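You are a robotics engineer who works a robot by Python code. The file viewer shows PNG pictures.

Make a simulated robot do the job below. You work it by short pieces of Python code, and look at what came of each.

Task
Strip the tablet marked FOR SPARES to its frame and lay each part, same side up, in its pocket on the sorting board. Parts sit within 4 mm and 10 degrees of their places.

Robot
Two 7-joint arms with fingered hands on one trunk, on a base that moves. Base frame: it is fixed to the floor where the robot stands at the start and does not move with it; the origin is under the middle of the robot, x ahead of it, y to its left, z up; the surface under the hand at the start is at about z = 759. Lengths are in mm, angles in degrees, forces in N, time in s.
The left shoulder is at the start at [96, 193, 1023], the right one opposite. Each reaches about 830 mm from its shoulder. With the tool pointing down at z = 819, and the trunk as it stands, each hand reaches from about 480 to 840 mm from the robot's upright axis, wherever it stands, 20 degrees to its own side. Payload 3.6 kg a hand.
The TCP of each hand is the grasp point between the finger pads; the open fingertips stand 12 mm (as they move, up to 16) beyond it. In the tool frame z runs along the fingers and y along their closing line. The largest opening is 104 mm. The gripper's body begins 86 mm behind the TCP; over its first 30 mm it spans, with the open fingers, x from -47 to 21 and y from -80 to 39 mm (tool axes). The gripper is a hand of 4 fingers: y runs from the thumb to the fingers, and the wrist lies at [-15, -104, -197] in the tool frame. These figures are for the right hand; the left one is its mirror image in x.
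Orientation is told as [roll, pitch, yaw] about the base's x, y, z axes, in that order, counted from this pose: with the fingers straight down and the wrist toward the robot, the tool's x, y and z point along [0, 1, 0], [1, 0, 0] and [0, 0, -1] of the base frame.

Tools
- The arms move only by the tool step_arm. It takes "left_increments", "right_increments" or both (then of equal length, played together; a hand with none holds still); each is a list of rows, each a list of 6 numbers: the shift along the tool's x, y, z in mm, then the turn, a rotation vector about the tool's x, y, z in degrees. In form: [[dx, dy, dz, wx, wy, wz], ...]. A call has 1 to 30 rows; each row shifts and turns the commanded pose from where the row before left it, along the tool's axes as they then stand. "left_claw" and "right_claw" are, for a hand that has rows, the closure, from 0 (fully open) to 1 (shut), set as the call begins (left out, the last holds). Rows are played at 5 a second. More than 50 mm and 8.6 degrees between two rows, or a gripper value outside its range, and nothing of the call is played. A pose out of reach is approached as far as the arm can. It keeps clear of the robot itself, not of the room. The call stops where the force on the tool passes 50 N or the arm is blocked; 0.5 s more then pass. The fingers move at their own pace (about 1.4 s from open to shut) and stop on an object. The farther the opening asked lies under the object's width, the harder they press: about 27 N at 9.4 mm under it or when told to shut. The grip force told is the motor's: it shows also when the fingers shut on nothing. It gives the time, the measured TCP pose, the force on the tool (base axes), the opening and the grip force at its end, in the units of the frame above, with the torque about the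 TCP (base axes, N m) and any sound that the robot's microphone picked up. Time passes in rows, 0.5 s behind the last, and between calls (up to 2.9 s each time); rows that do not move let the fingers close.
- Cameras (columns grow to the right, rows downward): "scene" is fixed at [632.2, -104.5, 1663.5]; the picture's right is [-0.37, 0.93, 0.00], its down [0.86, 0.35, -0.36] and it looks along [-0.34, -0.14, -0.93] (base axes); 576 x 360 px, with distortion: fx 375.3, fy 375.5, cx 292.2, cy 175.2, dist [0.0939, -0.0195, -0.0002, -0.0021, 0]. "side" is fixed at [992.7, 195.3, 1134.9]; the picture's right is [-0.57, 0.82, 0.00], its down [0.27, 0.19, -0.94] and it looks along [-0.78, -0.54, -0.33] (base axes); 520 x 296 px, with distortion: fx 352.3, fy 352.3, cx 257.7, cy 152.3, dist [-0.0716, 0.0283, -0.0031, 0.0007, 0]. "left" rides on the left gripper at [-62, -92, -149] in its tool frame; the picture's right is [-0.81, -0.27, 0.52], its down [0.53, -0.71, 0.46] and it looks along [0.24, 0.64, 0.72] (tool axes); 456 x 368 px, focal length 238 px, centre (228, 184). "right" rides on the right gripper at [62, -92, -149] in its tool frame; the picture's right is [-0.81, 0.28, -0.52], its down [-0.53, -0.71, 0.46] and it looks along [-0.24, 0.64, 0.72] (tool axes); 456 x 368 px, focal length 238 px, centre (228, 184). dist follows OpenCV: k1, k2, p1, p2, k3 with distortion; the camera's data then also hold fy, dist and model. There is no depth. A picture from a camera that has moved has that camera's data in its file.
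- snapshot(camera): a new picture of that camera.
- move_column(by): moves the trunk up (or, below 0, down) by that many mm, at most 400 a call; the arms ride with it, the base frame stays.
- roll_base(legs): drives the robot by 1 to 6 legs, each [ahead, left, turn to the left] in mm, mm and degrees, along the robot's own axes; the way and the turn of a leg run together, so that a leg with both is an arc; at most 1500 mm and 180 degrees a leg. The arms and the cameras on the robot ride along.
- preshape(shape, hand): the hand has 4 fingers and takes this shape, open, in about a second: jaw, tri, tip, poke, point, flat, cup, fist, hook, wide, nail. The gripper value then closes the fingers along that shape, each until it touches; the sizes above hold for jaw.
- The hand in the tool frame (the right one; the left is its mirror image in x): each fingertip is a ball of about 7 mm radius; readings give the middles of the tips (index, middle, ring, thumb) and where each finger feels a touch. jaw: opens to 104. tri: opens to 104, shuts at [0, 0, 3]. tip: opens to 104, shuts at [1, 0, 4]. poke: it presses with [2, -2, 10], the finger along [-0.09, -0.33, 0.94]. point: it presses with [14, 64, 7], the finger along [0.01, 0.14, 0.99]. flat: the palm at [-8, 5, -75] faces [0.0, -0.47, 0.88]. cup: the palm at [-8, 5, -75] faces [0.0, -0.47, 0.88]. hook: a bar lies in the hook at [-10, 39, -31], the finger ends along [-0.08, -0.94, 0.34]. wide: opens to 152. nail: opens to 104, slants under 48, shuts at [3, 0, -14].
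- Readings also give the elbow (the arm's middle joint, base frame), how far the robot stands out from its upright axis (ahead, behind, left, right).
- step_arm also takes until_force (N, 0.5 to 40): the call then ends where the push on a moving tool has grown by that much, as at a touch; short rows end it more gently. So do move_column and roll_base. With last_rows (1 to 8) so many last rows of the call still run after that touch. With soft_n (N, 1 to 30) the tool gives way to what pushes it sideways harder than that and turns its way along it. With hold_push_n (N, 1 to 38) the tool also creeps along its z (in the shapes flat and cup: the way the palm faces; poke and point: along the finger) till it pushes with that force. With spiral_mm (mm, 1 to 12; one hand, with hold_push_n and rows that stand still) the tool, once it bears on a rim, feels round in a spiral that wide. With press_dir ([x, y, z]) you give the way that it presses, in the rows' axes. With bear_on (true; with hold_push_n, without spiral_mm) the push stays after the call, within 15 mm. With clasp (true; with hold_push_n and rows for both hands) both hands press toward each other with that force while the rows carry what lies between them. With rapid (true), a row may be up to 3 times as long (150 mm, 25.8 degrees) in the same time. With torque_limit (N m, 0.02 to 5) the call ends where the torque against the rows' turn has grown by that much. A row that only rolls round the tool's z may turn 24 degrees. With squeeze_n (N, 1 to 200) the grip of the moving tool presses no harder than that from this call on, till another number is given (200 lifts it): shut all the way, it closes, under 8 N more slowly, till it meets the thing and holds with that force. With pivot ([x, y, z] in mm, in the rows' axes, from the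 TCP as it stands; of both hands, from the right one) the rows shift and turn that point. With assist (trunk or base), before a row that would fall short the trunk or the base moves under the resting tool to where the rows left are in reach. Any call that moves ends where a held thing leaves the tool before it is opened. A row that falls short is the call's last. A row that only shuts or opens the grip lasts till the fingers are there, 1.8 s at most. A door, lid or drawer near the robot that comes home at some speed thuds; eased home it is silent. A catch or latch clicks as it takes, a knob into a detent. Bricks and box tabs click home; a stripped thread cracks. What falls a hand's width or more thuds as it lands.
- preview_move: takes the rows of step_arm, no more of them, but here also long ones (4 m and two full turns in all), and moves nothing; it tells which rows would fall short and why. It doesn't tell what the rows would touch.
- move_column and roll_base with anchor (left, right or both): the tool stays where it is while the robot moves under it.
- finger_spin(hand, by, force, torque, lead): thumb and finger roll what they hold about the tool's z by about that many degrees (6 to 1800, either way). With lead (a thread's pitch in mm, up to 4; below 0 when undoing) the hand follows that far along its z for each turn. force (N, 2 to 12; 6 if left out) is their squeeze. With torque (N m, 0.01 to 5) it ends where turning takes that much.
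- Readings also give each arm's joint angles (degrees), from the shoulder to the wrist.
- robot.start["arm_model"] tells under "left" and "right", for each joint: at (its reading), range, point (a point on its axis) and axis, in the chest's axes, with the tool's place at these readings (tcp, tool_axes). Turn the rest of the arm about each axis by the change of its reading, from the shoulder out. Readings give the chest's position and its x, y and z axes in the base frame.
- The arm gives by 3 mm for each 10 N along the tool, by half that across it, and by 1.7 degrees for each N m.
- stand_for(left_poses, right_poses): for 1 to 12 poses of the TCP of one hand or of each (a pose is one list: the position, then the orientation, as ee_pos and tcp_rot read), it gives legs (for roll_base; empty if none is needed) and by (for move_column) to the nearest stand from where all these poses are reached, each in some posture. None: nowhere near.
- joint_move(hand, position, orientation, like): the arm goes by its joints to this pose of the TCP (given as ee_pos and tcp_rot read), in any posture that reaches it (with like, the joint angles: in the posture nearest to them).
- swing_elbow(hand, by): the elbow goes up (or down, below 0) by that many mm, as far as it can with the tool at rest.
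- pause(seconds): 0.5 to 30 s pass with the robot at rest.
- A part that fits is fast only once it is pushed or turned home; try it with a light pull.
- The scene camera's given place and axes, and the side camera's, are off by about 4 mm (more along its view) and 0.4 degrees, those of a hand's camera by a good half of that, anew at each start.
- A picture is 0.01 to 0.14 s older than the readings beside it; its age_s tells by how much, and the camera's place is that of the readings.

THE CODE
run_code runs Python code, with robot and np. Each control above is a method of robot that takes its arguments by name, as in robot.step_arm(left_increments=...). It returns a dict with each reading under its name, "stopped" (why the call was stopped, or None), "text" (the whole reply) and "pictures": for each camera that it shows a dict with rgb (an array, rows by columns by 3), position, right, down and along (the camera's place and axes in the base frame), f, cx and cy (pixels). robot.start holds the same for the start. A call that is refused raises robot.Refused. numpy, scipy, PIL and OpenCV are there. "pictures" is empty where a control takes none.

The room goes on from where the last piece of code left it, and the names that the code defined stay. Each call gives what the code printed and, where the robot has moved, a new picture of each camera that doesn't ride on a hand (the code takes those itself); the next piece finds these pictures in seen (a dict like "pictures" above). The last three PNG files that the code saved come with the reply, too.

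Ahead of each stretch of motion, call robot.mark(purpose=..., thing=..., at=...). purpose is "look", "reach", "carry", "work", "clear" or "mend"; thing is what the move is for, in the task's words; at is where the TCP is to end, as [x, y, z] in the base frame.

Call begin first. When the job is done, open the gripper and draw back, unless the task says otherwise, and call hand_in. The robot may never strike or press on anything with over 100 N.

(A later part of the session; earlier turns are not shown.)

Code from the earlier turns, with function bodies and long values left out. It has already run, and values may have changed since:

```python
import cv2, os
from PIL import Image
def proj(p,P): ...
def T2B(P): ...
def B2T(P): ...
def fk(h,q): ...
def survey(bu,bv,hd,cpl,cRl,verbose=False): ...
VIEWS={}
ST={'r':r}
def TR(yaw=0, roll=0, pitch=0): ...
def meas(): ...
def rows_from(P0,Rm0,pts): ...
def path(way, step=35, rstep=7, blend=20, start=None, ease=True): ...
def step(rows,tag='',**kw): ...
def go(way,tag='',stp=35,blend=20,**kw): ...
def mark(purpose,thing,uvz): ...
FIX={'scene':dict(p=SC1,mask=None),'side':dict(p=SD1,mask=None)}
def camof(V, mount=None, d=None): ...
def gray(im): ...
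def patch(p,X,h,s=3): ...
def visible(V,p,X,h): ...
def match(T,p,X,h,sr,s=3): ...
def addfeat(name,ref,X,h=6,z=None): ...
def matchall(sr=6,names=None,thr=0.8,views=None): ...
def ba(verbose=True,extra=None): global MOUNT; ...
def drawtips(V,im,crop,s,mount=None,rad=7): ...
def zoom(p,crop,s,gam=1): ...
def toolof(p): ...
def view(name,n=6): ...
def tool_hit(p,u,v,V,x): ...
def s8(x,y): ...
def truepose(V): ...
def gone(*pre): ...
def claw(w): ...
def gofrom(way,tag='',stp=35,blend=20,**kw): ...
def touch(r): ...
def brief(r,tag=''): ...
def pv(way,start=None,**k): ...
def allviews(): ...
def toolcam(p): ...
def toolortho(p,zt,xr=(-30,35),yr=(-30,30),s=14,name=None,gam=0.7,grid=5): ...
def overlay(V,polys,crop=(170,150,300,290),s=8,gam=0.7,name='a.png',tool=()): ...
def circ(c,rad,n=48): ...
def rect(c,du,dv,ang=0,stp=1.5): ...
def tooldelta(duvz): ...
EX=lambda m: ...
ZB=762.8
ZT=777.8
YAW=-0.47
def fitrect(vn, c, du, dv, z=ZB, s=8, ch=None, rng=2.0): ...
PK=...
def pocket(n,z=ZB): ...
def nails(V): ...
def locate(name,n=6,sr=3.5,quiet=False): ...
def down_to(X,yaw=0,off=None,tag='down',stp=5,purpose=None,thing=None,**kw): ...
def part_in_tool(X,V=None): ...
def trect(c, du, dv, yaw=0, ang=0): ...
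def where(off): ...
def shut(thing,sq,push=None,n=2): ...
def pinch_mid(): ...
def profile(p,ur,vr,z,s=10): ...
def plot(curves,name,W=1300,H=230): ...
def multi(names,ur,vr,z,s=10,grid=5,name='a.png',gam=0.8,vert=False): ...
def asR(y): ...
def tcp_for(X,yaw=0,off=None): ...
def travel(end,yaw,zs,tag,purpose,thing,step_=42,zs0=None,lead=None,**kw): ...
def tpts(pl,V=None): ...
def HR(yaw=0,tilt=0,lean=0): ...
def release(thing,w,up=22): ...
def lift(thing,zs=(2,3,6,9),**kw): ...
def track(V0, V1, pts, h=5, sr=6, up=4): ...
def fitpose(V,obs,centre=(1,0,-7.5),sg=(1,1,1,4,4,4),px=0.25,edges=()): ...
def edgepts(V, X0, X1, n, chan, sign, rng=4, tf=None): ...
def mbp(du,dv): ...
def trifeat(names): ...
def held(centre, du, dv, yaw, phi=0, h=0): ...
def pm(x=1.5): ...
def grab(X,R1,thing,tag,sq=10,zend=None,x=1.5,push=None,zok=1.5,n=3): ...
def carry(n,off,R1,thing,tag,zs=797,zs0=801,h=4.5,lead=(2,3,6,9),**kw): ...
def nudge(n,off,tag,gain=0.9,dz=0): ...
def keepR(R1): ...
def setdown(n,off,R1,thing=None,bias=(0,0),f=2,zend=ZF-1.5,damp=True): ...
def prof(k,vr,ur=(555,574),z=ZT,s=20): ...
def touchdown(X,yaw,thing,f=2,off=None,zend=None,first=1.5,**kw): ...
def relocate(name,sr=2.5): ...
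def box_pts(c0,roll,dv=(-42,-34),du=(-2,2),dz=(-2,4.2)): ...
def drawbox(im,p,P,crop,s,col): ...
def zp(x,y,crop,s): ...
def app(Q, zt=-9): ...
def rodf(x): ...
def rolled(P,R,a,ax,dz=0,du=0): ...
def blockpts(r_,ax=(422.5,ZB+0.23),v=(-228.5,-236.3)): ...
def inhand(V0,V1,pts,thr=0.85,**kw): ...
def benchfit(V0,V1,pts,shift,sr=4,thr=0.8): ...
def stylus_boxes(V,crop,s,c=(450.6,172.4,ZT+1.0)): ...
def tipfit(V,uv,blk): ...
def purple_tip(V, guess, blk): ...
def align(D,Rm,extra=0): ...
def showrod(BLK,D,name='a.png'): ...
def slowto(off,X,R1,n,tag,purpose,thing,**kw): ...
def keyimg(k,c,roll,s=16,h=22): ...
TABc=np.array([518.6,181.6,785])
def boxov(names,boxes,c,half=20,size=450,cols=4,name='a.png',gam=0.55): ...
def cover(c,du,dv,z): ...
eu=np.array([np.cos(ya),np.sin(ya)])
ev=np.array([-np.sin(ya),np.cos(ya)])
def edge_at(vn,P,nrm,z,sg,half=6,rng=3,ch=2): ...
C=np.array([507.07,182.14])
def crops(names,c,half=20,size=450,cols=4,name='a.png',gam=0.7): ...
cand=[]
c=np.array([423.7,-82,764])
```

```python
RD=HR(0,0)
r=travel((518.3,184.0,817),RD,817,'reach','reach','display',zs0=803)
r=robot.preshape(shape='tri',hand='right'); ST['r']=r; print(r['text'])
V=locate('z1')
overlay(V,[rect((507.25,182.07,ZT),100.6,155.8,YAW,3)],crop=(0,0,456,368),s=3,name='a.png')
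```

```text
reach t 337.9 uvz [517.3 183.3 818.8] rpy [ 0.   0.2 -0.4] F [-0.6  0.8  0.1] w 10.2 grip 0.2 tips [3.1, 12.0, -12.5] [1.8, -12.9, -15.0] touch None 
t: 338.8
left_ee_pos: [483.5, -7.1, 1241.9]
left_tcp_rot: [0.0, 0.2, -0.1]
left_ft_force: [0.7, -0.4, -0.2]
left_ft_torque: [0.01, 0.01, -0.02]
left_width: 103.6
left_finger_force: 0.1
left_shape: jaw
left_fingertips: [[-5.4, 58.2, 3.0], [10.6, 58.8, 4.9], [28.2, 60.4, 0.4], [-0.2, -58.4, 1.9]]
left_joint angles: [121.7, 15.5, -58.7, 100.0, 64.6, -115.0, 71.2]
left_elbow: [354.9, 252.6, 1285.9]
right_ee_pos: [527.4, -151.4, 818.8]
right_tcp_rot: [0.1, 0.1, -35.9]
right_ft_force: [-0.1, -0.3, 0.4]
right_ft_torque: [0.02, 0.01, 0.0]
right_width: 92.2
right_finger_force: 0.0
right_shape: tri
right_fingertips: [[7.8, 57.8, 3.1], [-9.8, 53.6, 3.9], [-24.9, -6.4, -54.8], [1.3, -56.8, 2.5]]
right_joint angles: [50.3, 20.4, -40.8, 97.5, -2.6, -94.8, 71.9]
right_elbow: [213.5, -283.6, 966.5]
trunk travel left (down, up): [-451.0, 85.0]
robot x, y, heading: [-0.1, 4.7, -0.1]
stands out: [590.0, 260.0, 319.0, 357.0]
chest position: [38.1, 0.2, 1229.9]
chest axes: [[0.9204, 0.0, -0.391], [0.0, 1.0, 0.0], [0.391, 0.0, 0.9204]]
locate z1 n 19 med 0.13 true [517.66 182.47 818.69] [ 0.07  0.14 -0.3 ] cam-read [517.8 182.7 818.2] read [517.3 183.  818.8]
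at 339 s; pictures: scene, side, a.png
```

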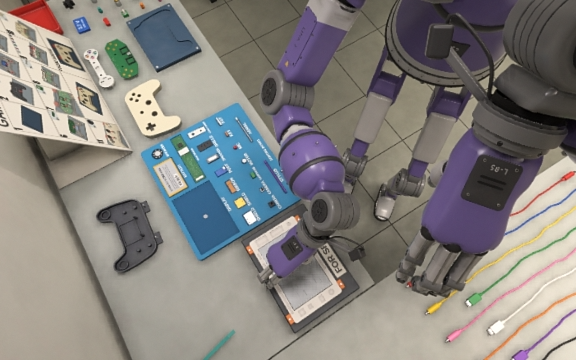

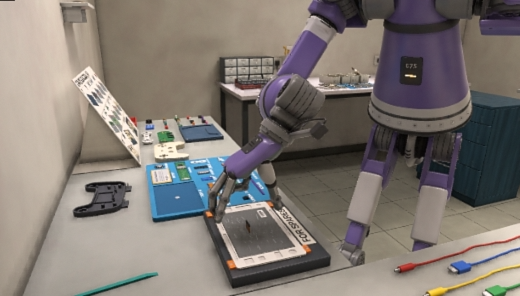

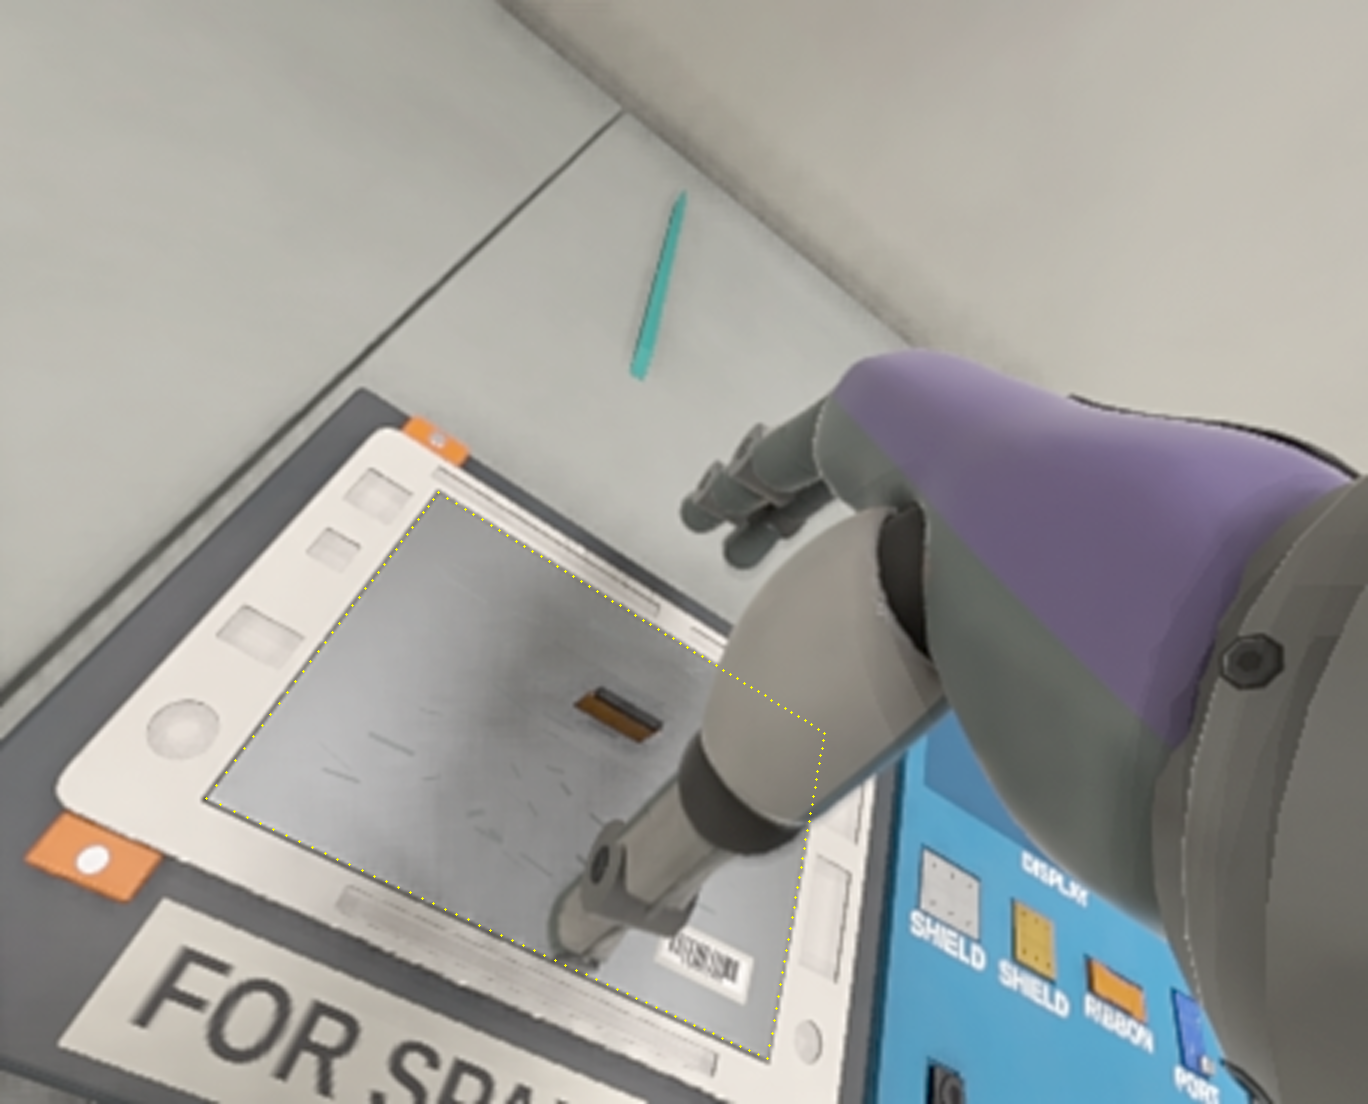

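```python
r=None
P0,Rm0=ST['true']; a=B2T(P0); e=np.array([518.3,184.0,792.8]); R1=keepR(RD)
fs=[0.08,0.22,0.42,0.62,0.79,0.9,0.96,1.0]
pts=[(T2B([*(a[:2]+(e[:2]-a[:2])*min(1,f*2)*0.85),a[2]+(e[2]-a[2])*f]),R1) for f in fs]
mark('reach','display',e)
r=step(rows_from(P0,Rm0,pts),'down',right_claw=claw(15),until_force=2.5)
V=locate('z2'); print(r['right_fingertips'])
TAB=[((517.6,519.0,170.5,193,778.3,791),(0,255,255)),((516.8,519.8,171.5,191.8,790.5,794.2),(255,0,255))]
boxov(['z1','z2'],TAB,TABc,half=30,size=800,cols=2)
print([where(t) for t in r['right_fingertips']])
```

```text
down t 341.1 uvz [519.1 185.  791. ] rpy [ 0.1  0.1 -0.4] F [-0.2  0.5  0.1] w 13.6 grip 0.0 tips [8.0, 10.3, 2.6] [1.0, -9.7, 1.0] touch [None, None, None, [0.7, -1.7, 1.5]] 
locate z2 n 14 med 0.12 true [518.54 184.95 792.06] [ 0.08  0.18 -0.3 ] cam-read [518.3 184.7 792.2] read [519.1 185.  791. ]
[[8.0, 10.3, 2.6], [-9.0, 10.0, 1.6], [-25.1, -7.0, -57.4], [1.0, -9.7, 1.0]]
[array([528.88, 192.9 , 789.44]), array([528.49, 175.9 , 790.41]), array([511.59, 159.8 , 849.44]), array([508.84, 186.  , 791.09])]
at 341 s; pictures: scene, side, a.png
```

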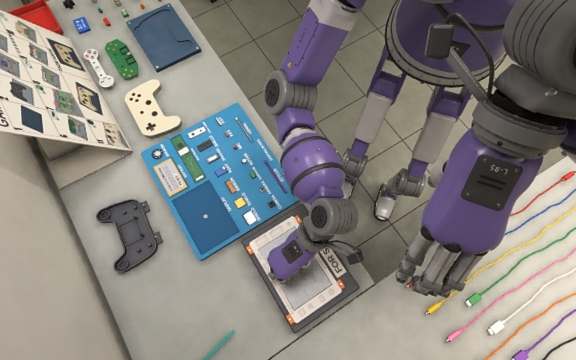

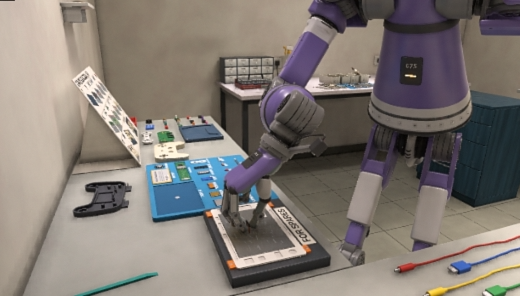

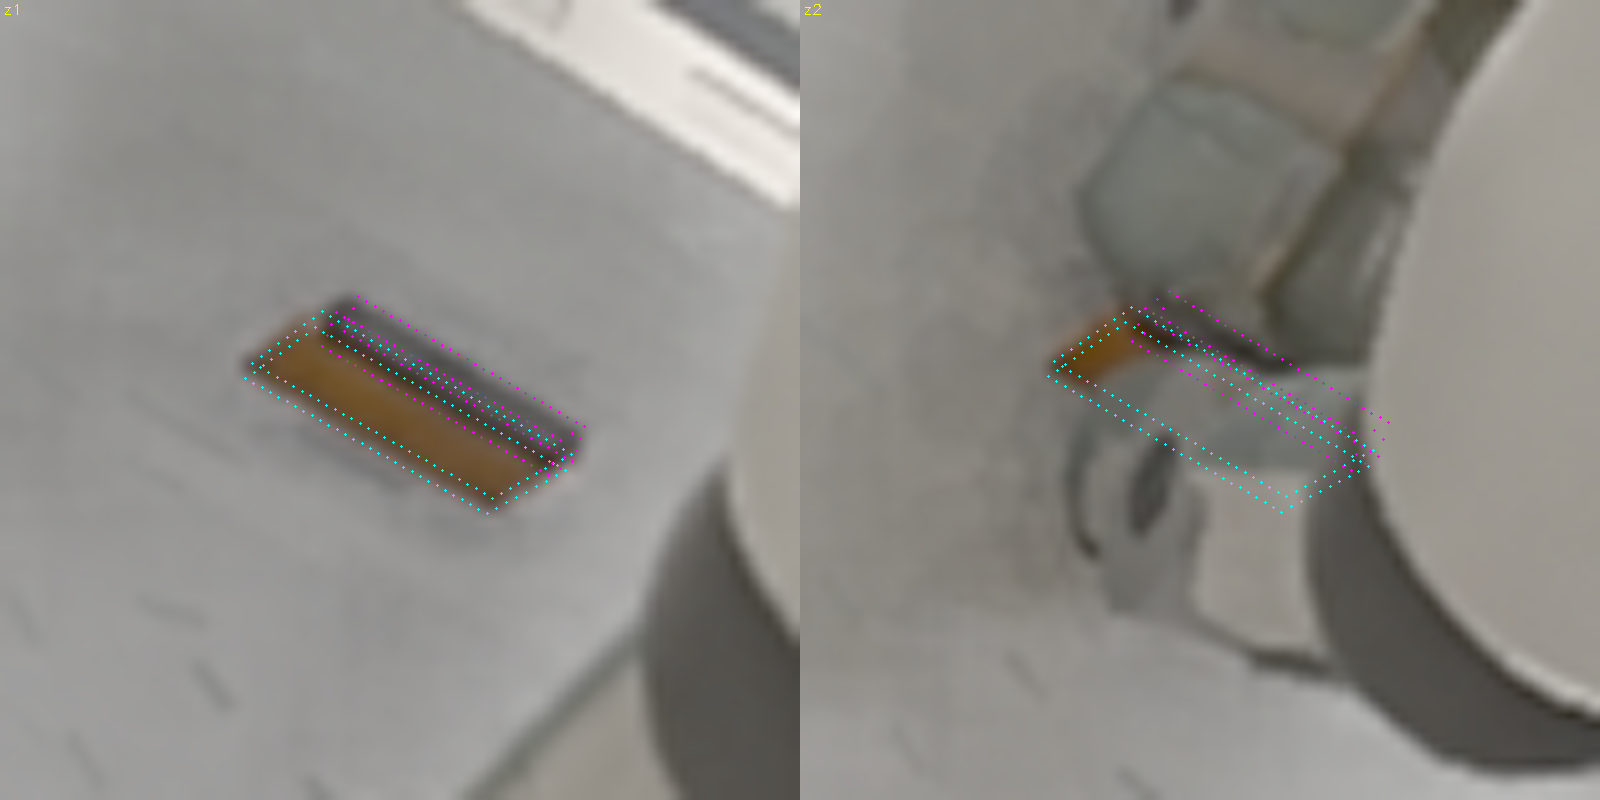

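```python
mark('reach','display',(518.4,182.4,789.2))
r=step([tooldelta((0,-0.7,-1.0)),tooldelta((0,-0.9,-0.9)),tooldelta((0,-0.6,-0.6))],'down',until_force=3)
V=locate('z3'); V['skip']=True; print(r['right_fingertips'])
print([where(t) for t in r['right_fingertips']])
boxov(['z2','z3'],TAB,TABc,half=30,size=800,cols=2)
```

```text
down t 342.0 uvz [519.  183.4 790.2] rpy [ 0.1  0.1 -0.4] F [-0.3 -0.7 -0.6] w 13.3 grip 0.0 tips [8.9, 14.4, 3.7] [-0.2, -15.1, 3.0] touch None 
locate z3 n 15 med 0.08 true [518.17 182.81 790.02] [ 0.08  0.16 -0.3 ] cam-read [517.7 183.8 790.4] read [519.  183.4 790.2]
[[8.9, 14.4, 3.7], [-9.2, 14.4, 3.8], [-25.4, -7.0, -54.4], [-0.2, -15.1, 3.0]]
[array([532.61, 191.64, 786.29]), array([532.51, 173.54, 786.17]), array([511.19, 157.37, 844.4 ]), array([503.07, 182.7 , 787.06])]
at 342 s; pictures: scene, side, a.png
```

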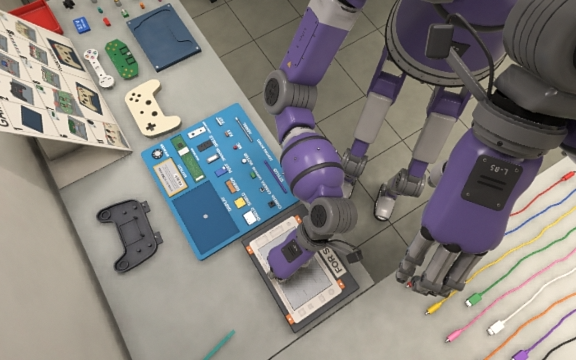

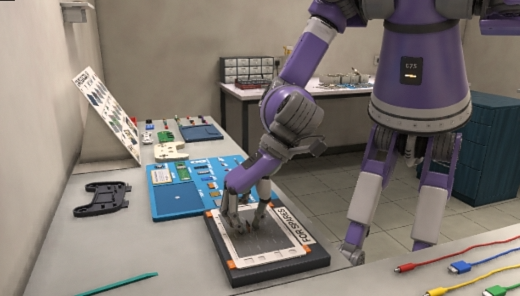

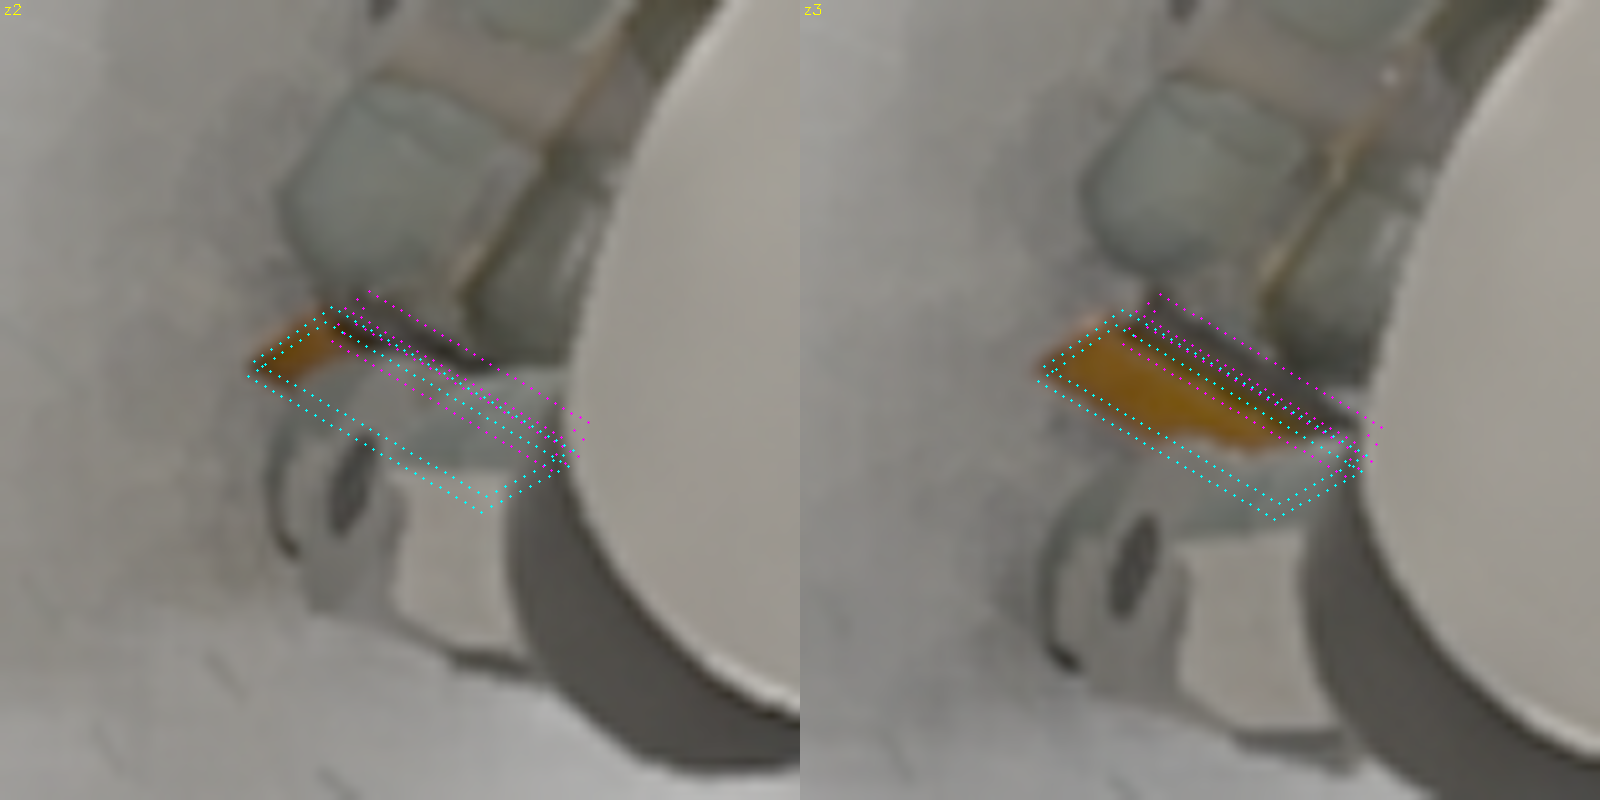

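```python
r=shut('display',20,n=3)
V=locate('z4'); V['skip']=True; print(r['right_fingertips'],r['right_ft_torque'])
print([where(t) for t in r['right_fingertips']]); print([where(t) for t in touch(r) if t])
boxov(['z3','z4'],TAB,TABc,half=30,size=800,cols=2)
overlay(V,[rect((507.25,182.07,ZT),100.6,155.8,YAW,3)],crop=(0,60,456,368),s=3,name='b.png')
```

```text
shut t 344.0 uvz [518.2 184.  789. ] rpy [ 0.   0.1 -0.5] F [1.9 0.6 0.7] w 0.1 grip 19.6 tips [10.1, 3.9, 4.5] [-0.2, -6.3, 1.5] touch [[9.7, 2.1, 5.0], [-10.2, -0.5, 3.0], None, [-0.8, -1.6, 0.2]] 
    {'left_mean force': [0.03, -0.03, 0.11], 'right_mean force': [0.33, -0.25, -0.04]}
locate z4 n 14 med 0.1 true [518.53 182.39 789.23] [ 0.05  0.   -0.41] cam-read [518.3 183.3 789. ] read [518.2 184.  789. ]
[[10.1, 3.9, 4.5], [-9.9, 4.3, 3.3], [-25.0, -5.4, -65.2], [-0.2, -6.3, 1.5]] [-0.05, -0.02, -0.08]
[array([522.5 , 192.47, 784.74]), array([522.75, 172.46, 785.92]), array([512.95, 157.37, 854.41]), array([512.22, 182.24, 787.73])]
[array([520.7 , 192.08, 784.24]), array([517.95, 172.2 , 786.22]), array([516.92, 181.6 , 789.03])]
at 344 s; pictures: scene, side, a.png, b.png
```

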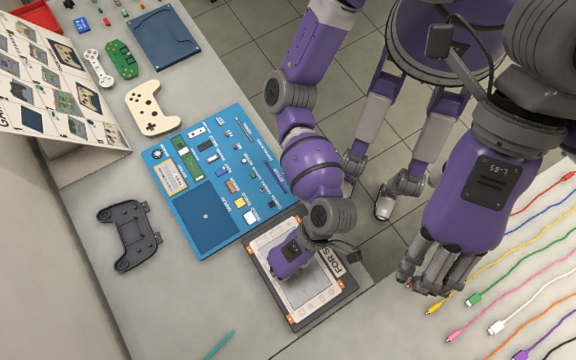

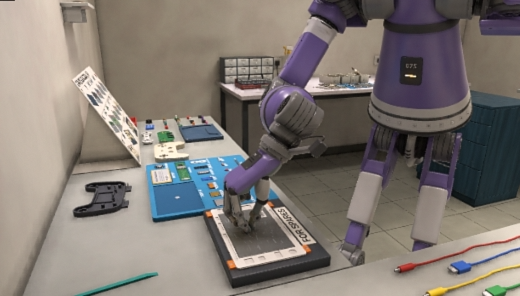

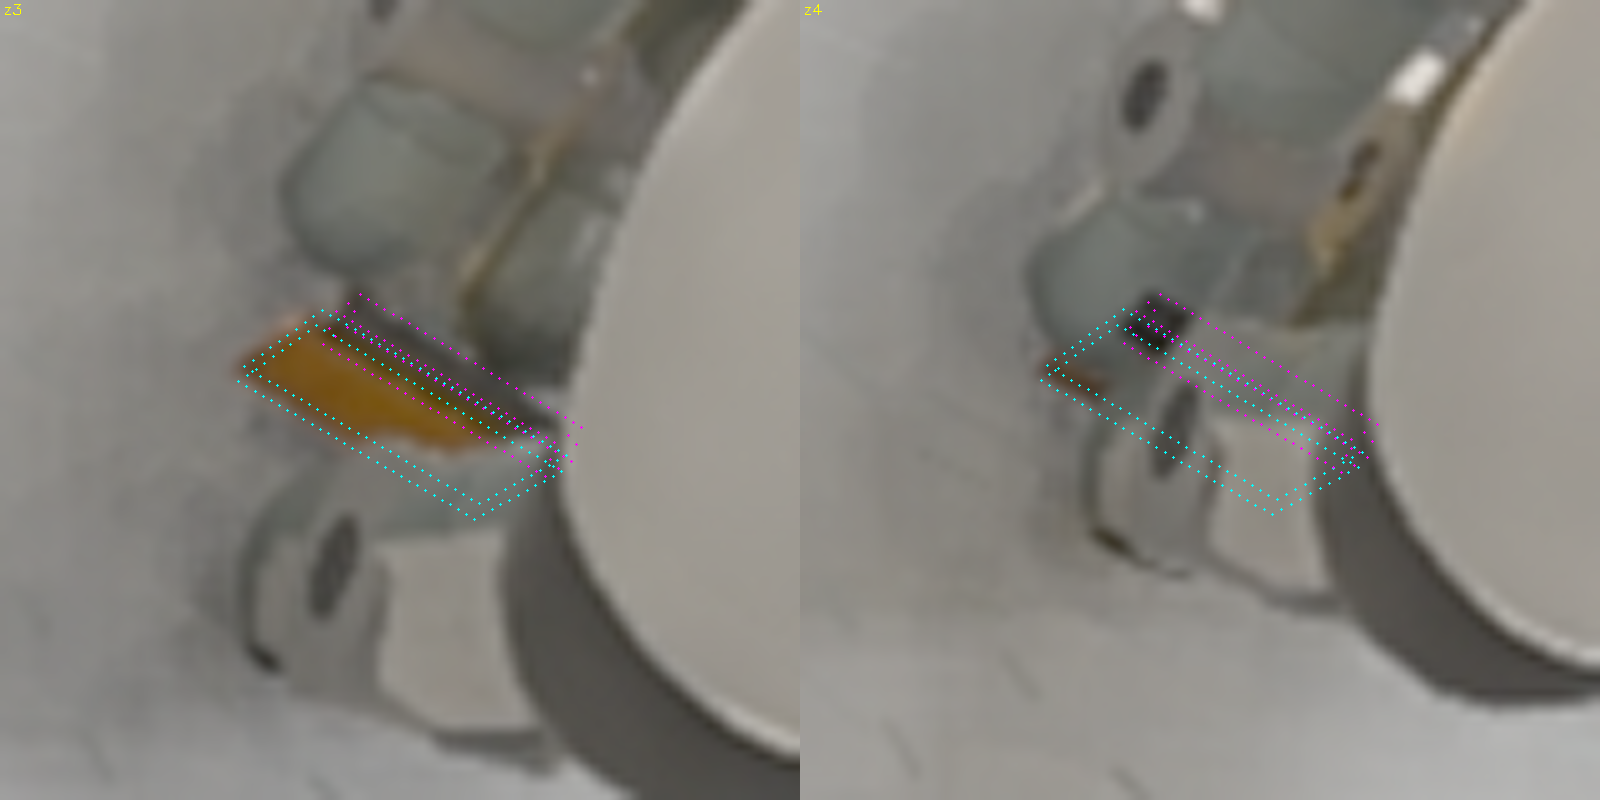

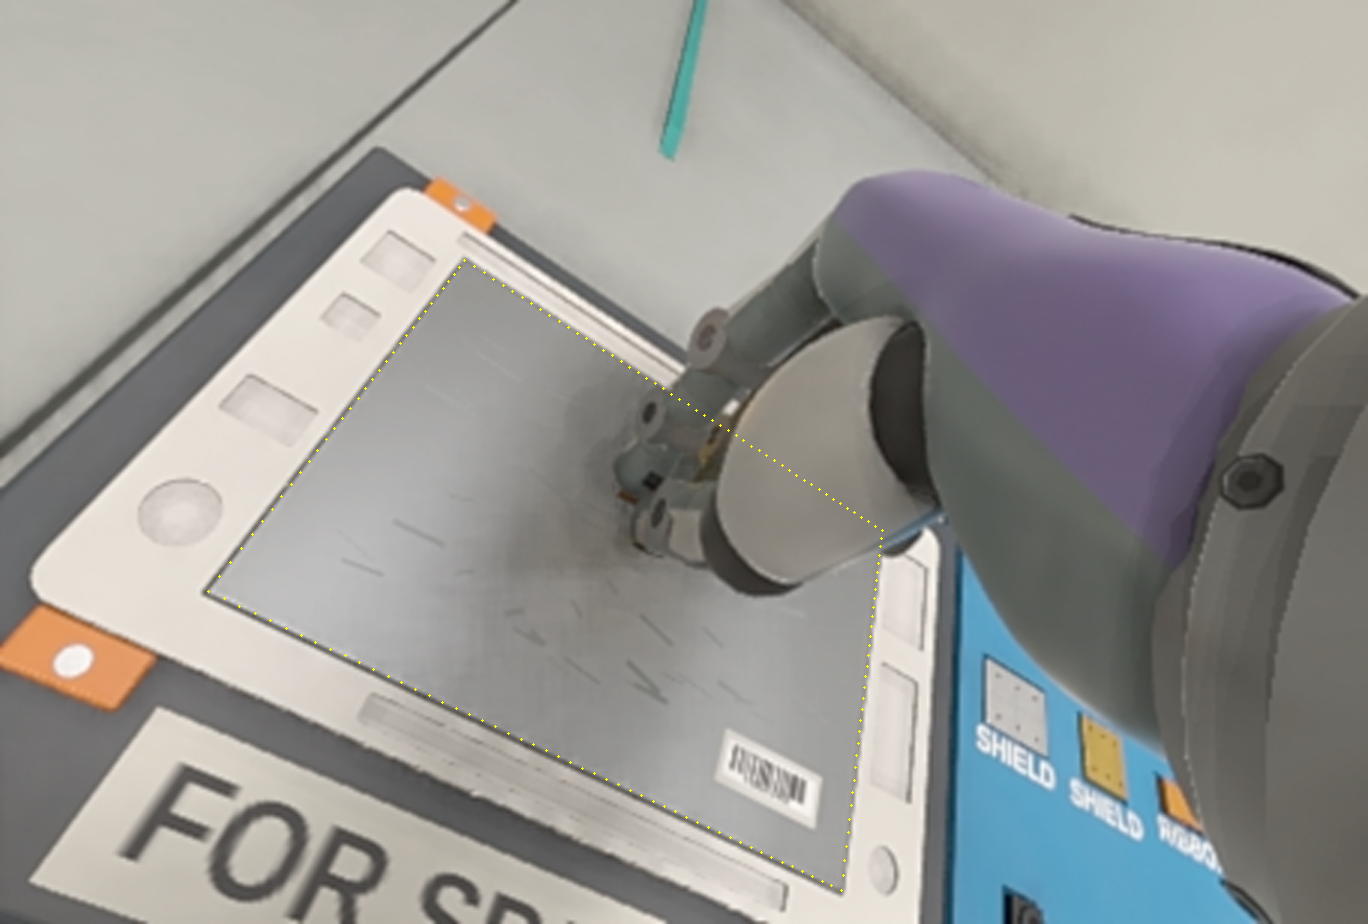

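```python
VD0=VIEWS['z4']
gone('dc')
r=lift('display',zs=(1,1.2,1.6,2,2.4,2.4,1.4),until_force=14,squeeze_n=16)
V=locate('z5'); print(r['right_fingertips'],r['right_ft_torque'])
DC=np.array([507.25,182.07,ZT])
outl=np.array([part_in_tool(x,VD0) for x in rect(DC,100.6,155.8,YAW,3)])
overlay(V,[rect(DC,100.6,155.8,YAW,3)],tool=[outl],crop=(0,60,456,368),s=3,name='b.png')
```

```text
lift t 346.3 uvz [519.6 182.9 802.3] rpy [ 0.3 -0.1 -0.6] F [ 0.3  1.  -1.4] w 0.1 grip 16.3 tips [9.7, 5.1, 3.8] [0.1, -5.7, 2.9] touch [[9.5, -0.2, 3.6], [-8.5, 0.8, 2.8], None, [0.9, -1.7, 1.6]] 
    {'heard': 'pop'}
locate z5 n 13 med 0.11 true [518.86 182.32 802.54] [ 0.22 -0.05 -0.59] cam-read [518.6 182.8 801.7] read [519.6 182.9 802.3]
[[9.7, 5.1, 3.8], [-8.0, 5.1, 4.4], [-25.0, -4.2, -65.4], [0.1, -5.7, 2.9]] [0.01, -0.01, -0.01]
at 346 s; pictures: scene, side, b.png
```

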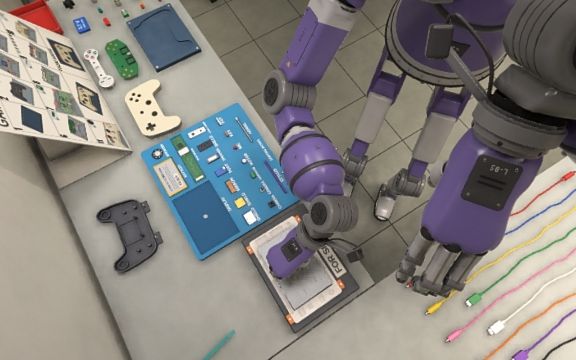

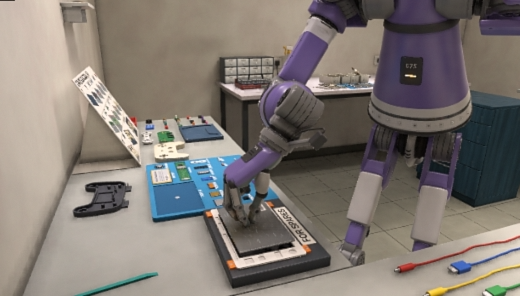

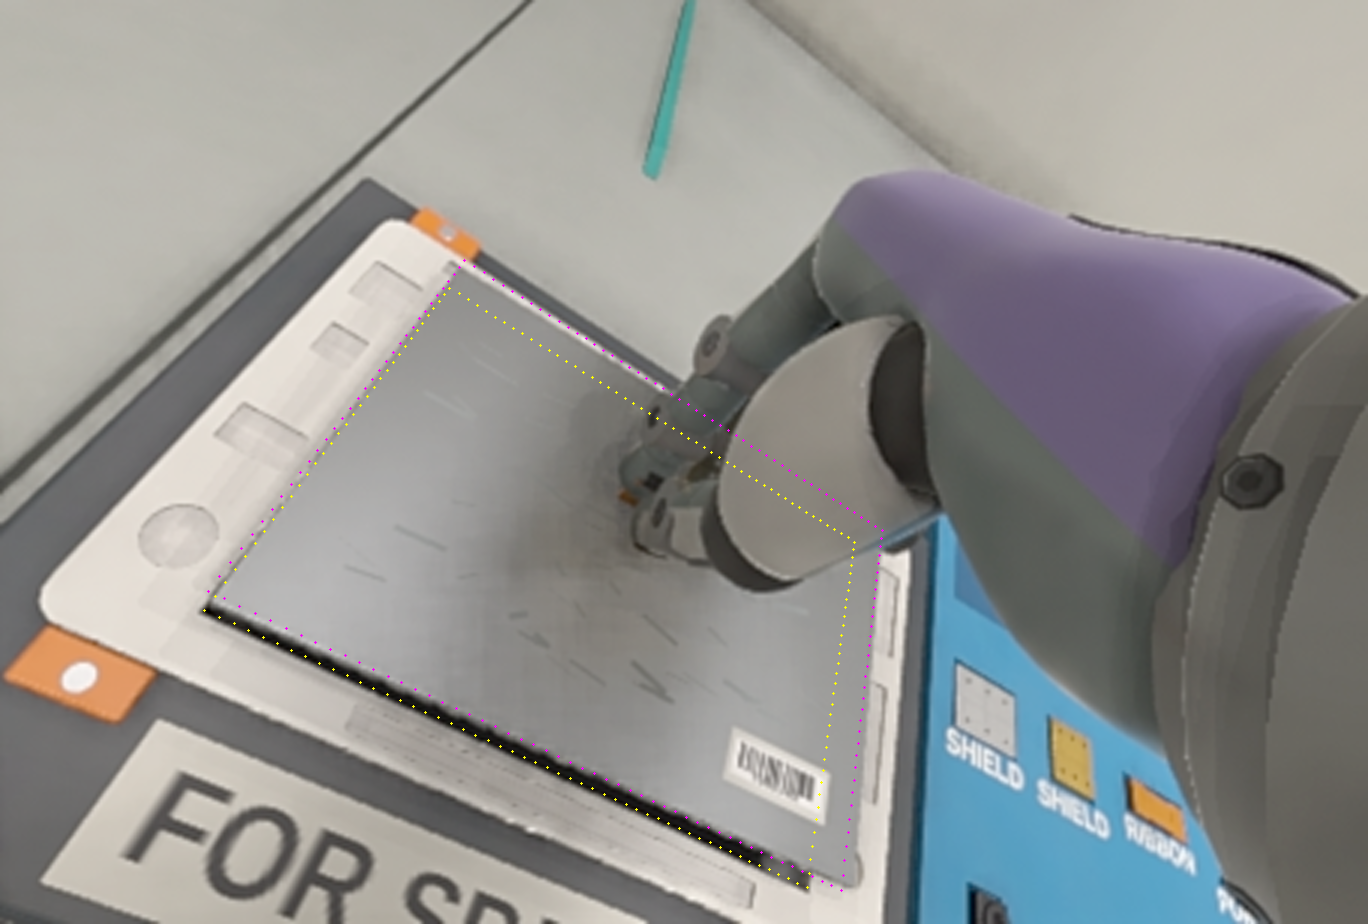

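```python
multi(['z4'],(450,565),(96,268),ZT,s=7,grid=10,name='a.png',gam=1.0)
Image.fromarray(zoom(V['p'],(50,140,300,368),6,1.0)).save('b.png')
```

```text
at 346 s; pictures: a.png, b.png
```

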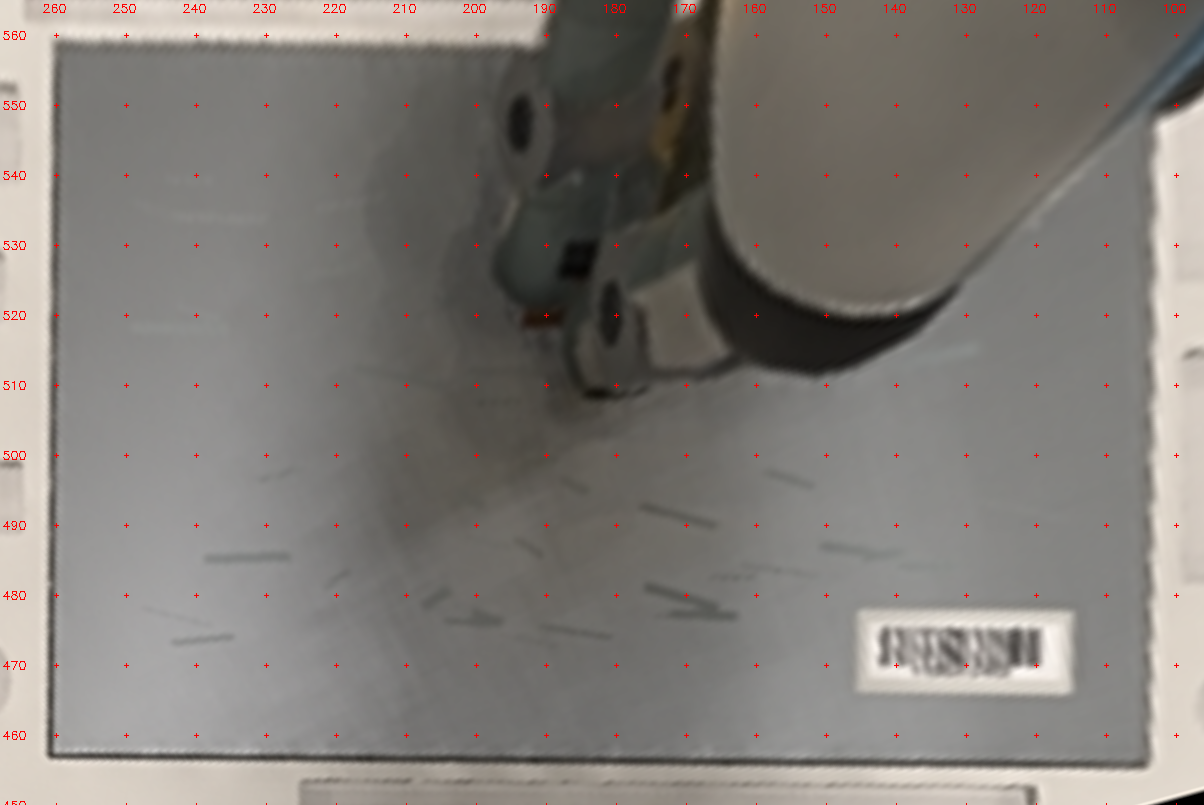

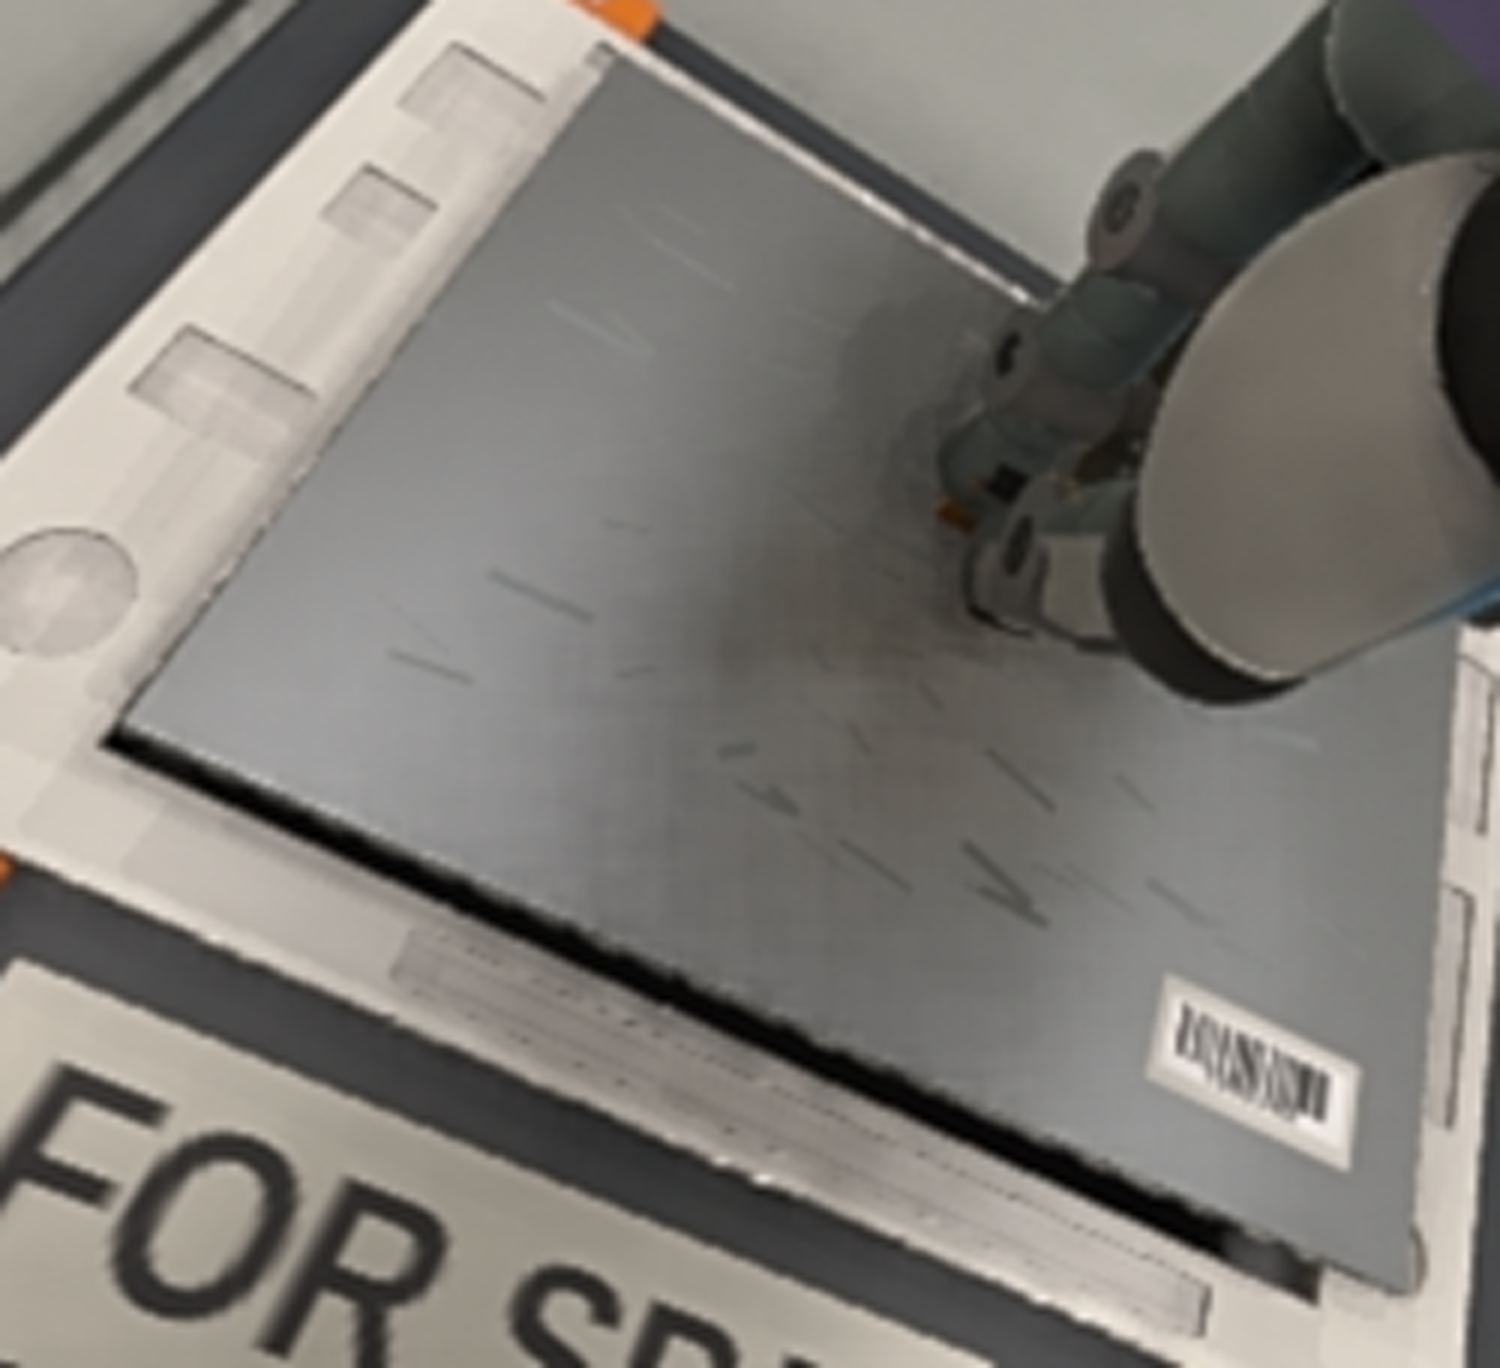

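```python
DP=[(485.3,232.5,ZT,11),(473.7,239,ZT,10),(479.5,206,ZT,6),(477,199.5,ZT,8),(474.8,185.5,ZT,11),(478.5,168,ZT,11),(491.3,171,ZT,10),(487,192.5,ZT,6),(496.6,155,ZT,7),(486.3,146,ZT,8),
    (477.7,145.3,ZT,5),(466.3,145.6,ZT,5),(477.5,114.6,ZT,5),(466,115,ZT,5),(472.5,122,ZT,6),(534,238,ZT,11),(518,243,ZT,10),(519,191.5,ZT,3)]
ob=track(VD0,V,DP,sr=7); print([(round(float(o[2]),2),np.round(o[3],1).tolist()) for o in ob])
def dispfit(V,V0=VD0,pts=DP,thr=0.75):
    ob=[o for o in track(V0,V,pts,sr=7) if o[2]>thr]; print(len(ob),end=' ')
    return fitpose(V,ob,centre=(0,0,3),sg=(1.5,1.5,1.5,5,5,5),px=0.15)
tf,dR=dispfit(V)
CORN=np.array([part_in_tool((*(DC[:2]+a*50.3*eu+b*77.9*ev),ZT),VD0) for a,b in [(-1,1),(1,1),(1,-1),(-1,-1)]])
print([where(x) for x in tf(CORN)])
overlay(V,[],tool=[tf(outl)],crop=(50,130,310,368),s=5,name='b.png',gam=1)
```

```text
[(0.98, [0.6, 1.7]), (0.96, [0.8, 2.0]), (0.91, [1.4, 0.9]), (0.92, [1.3, 0.8]), (0.88, [0.8, -0.3]), (0.98, [1.9, -0.1]), (0.97, [1.4, -0.1]), (0.93, [0.5, -0.1]), (0.98, [1.5, -0.2]), (0.95, [2.0, -0.5]), (0.99, [2.3, -0.7]), (0.99, [2.8, -0.6]), (1.0, [2.8, -1.1]), (1.0, [3.2, -1.1]), (0.99, [2.9, -1.0]), (0.97, [-1.3, 1.5]), (0.93, [-0.4, 1.9]), (0.96, [0.6, 0.9])]
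18 in-hand shift [-0.26  0.28  0.17] rot [ 0.84 -1.27 -0.77] sd [0.06 0.06 0.16 0.29 0.17 0.06] res 0.18
[array([457.28, 259.25, 790.3 ]), array([557.87, 259.45, 788.92]), array([558.23, 103.68, 791.92]), array([457.63, 103.48, 793.3 ])]
at 346 s; pictures: b.png
```

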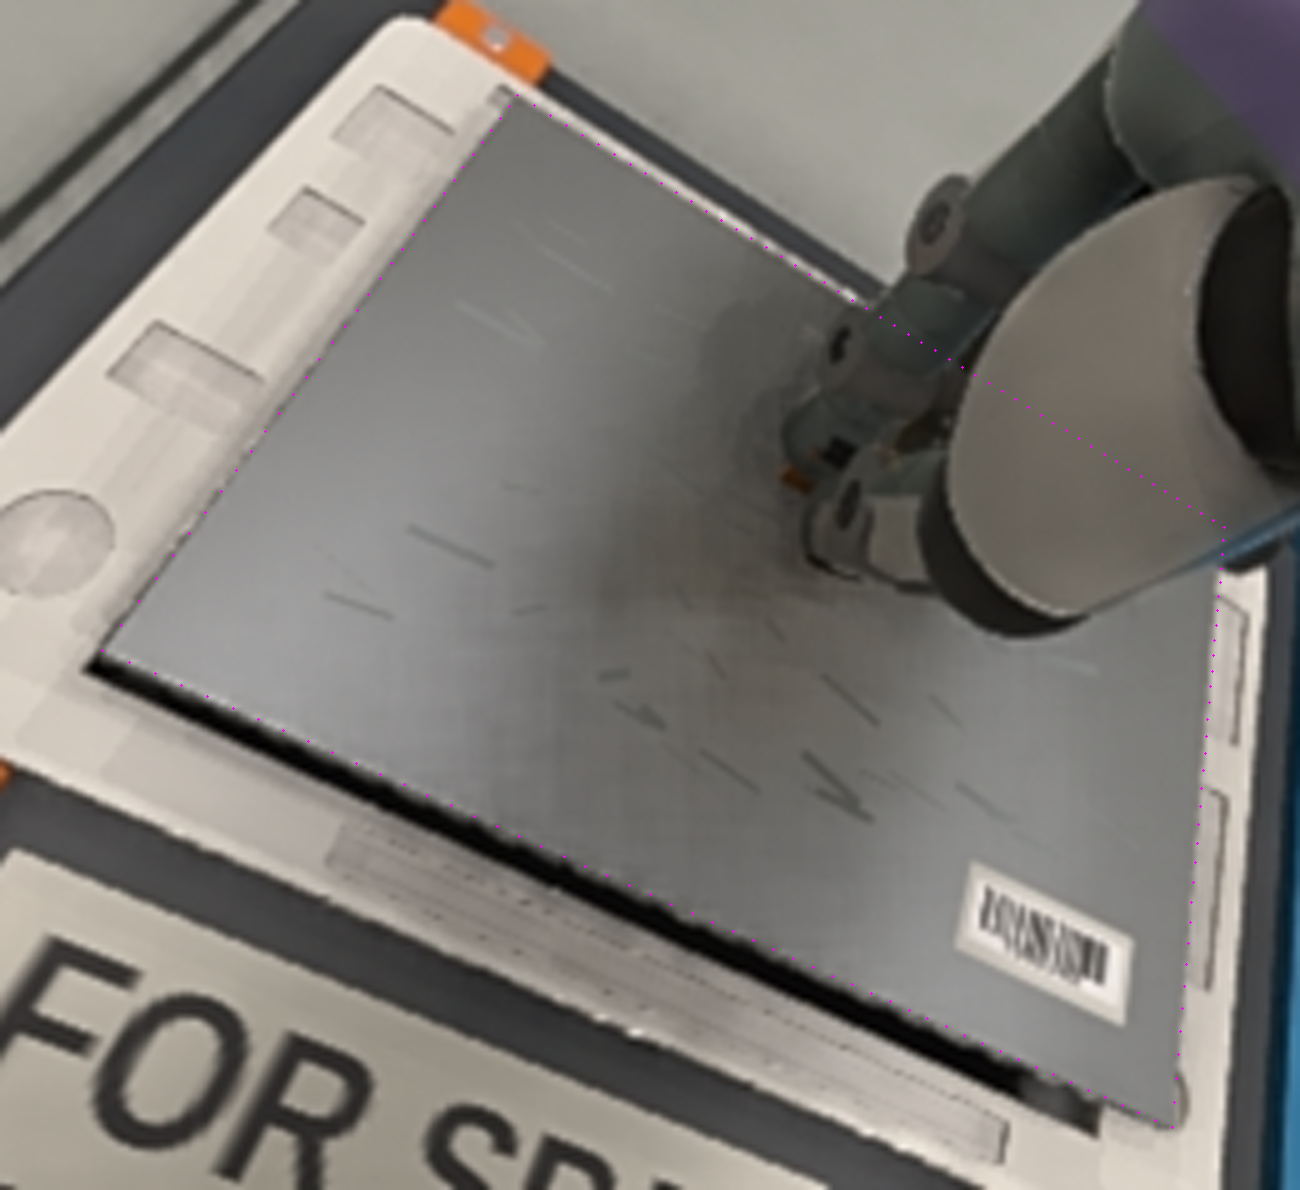

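```python
RD0=truepose(VD0)[1]
OD0=part_in_tool(DC,VD0)
OFF=tf(OD0); R1=RD0@dR.T
print(OFF)
e=tcp_for((*PK['disp'][:2],ZB+9.5),R1,OFF); print(e)
r=travel(e,R1,807,'carry','carry','display',step_=30,zs0=808)
V=locate('z6'); print(r['right_fingertips'],r['right_ft_torque'])
tf,dR=dispfit(V)
print([where(x) for x in tf(CORN)], where(tf(OD0)))
overlay(V,[rect((*PK['disp'][:2],ZB),103,159,YAW,3)],tool=[tf(outl)],crop=(50,130,330,368),s=5,name='b.png',gam=1)
```

```text
[ -1.01292502 -11.10319583  11.41565779]
[632.85028076 -38.9808562  783.89508768]
carry t 349.0 uvz [632.  -39.5 783.8] rpy [ 1.  -0.7 -0.9] F [ 1.  -0.4 -0.9] w 0.1 grip 15.0 tips [9.7, 5.1, 3.8] [0.1, -5.7, 2.9] touch [[8.9, 0.4, 4.4], [-6.7, 0.4, 2.3], None, [0.1, -1.5, 1.9]] 
locate z6 n 5 med 0.06 true [631.9  -39.52 783.66] [ 1.17 -0.67 -1.05] cam-read [630.8 -38.9 783.7] read [632.  -39.5 783.8]
[[9.7, 5.1, 3.8], [-8.0, 5.1, 4.4], [-25.0, -4.2, -65.4], [0.1, -5.7, 2.9]] [0.01, 0.0, 0.0]
10 in-hand shift [-0.19  0.53  0.69] rot [ 2.05 -1.54 -0.58] sd [0.11 0.12 0.24 0.44 0.25 0.12] res 0.24
[array([571.41,  38.33, 772.45]), array([671.97,  37.43, 770.05]), array([ 670.6 , -118.36,  771.18]), array([ 570.03, -117.46,  773.59])] [621.   -40.01 771.82]
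at 349 s; pictures: scene, side, b.png
```

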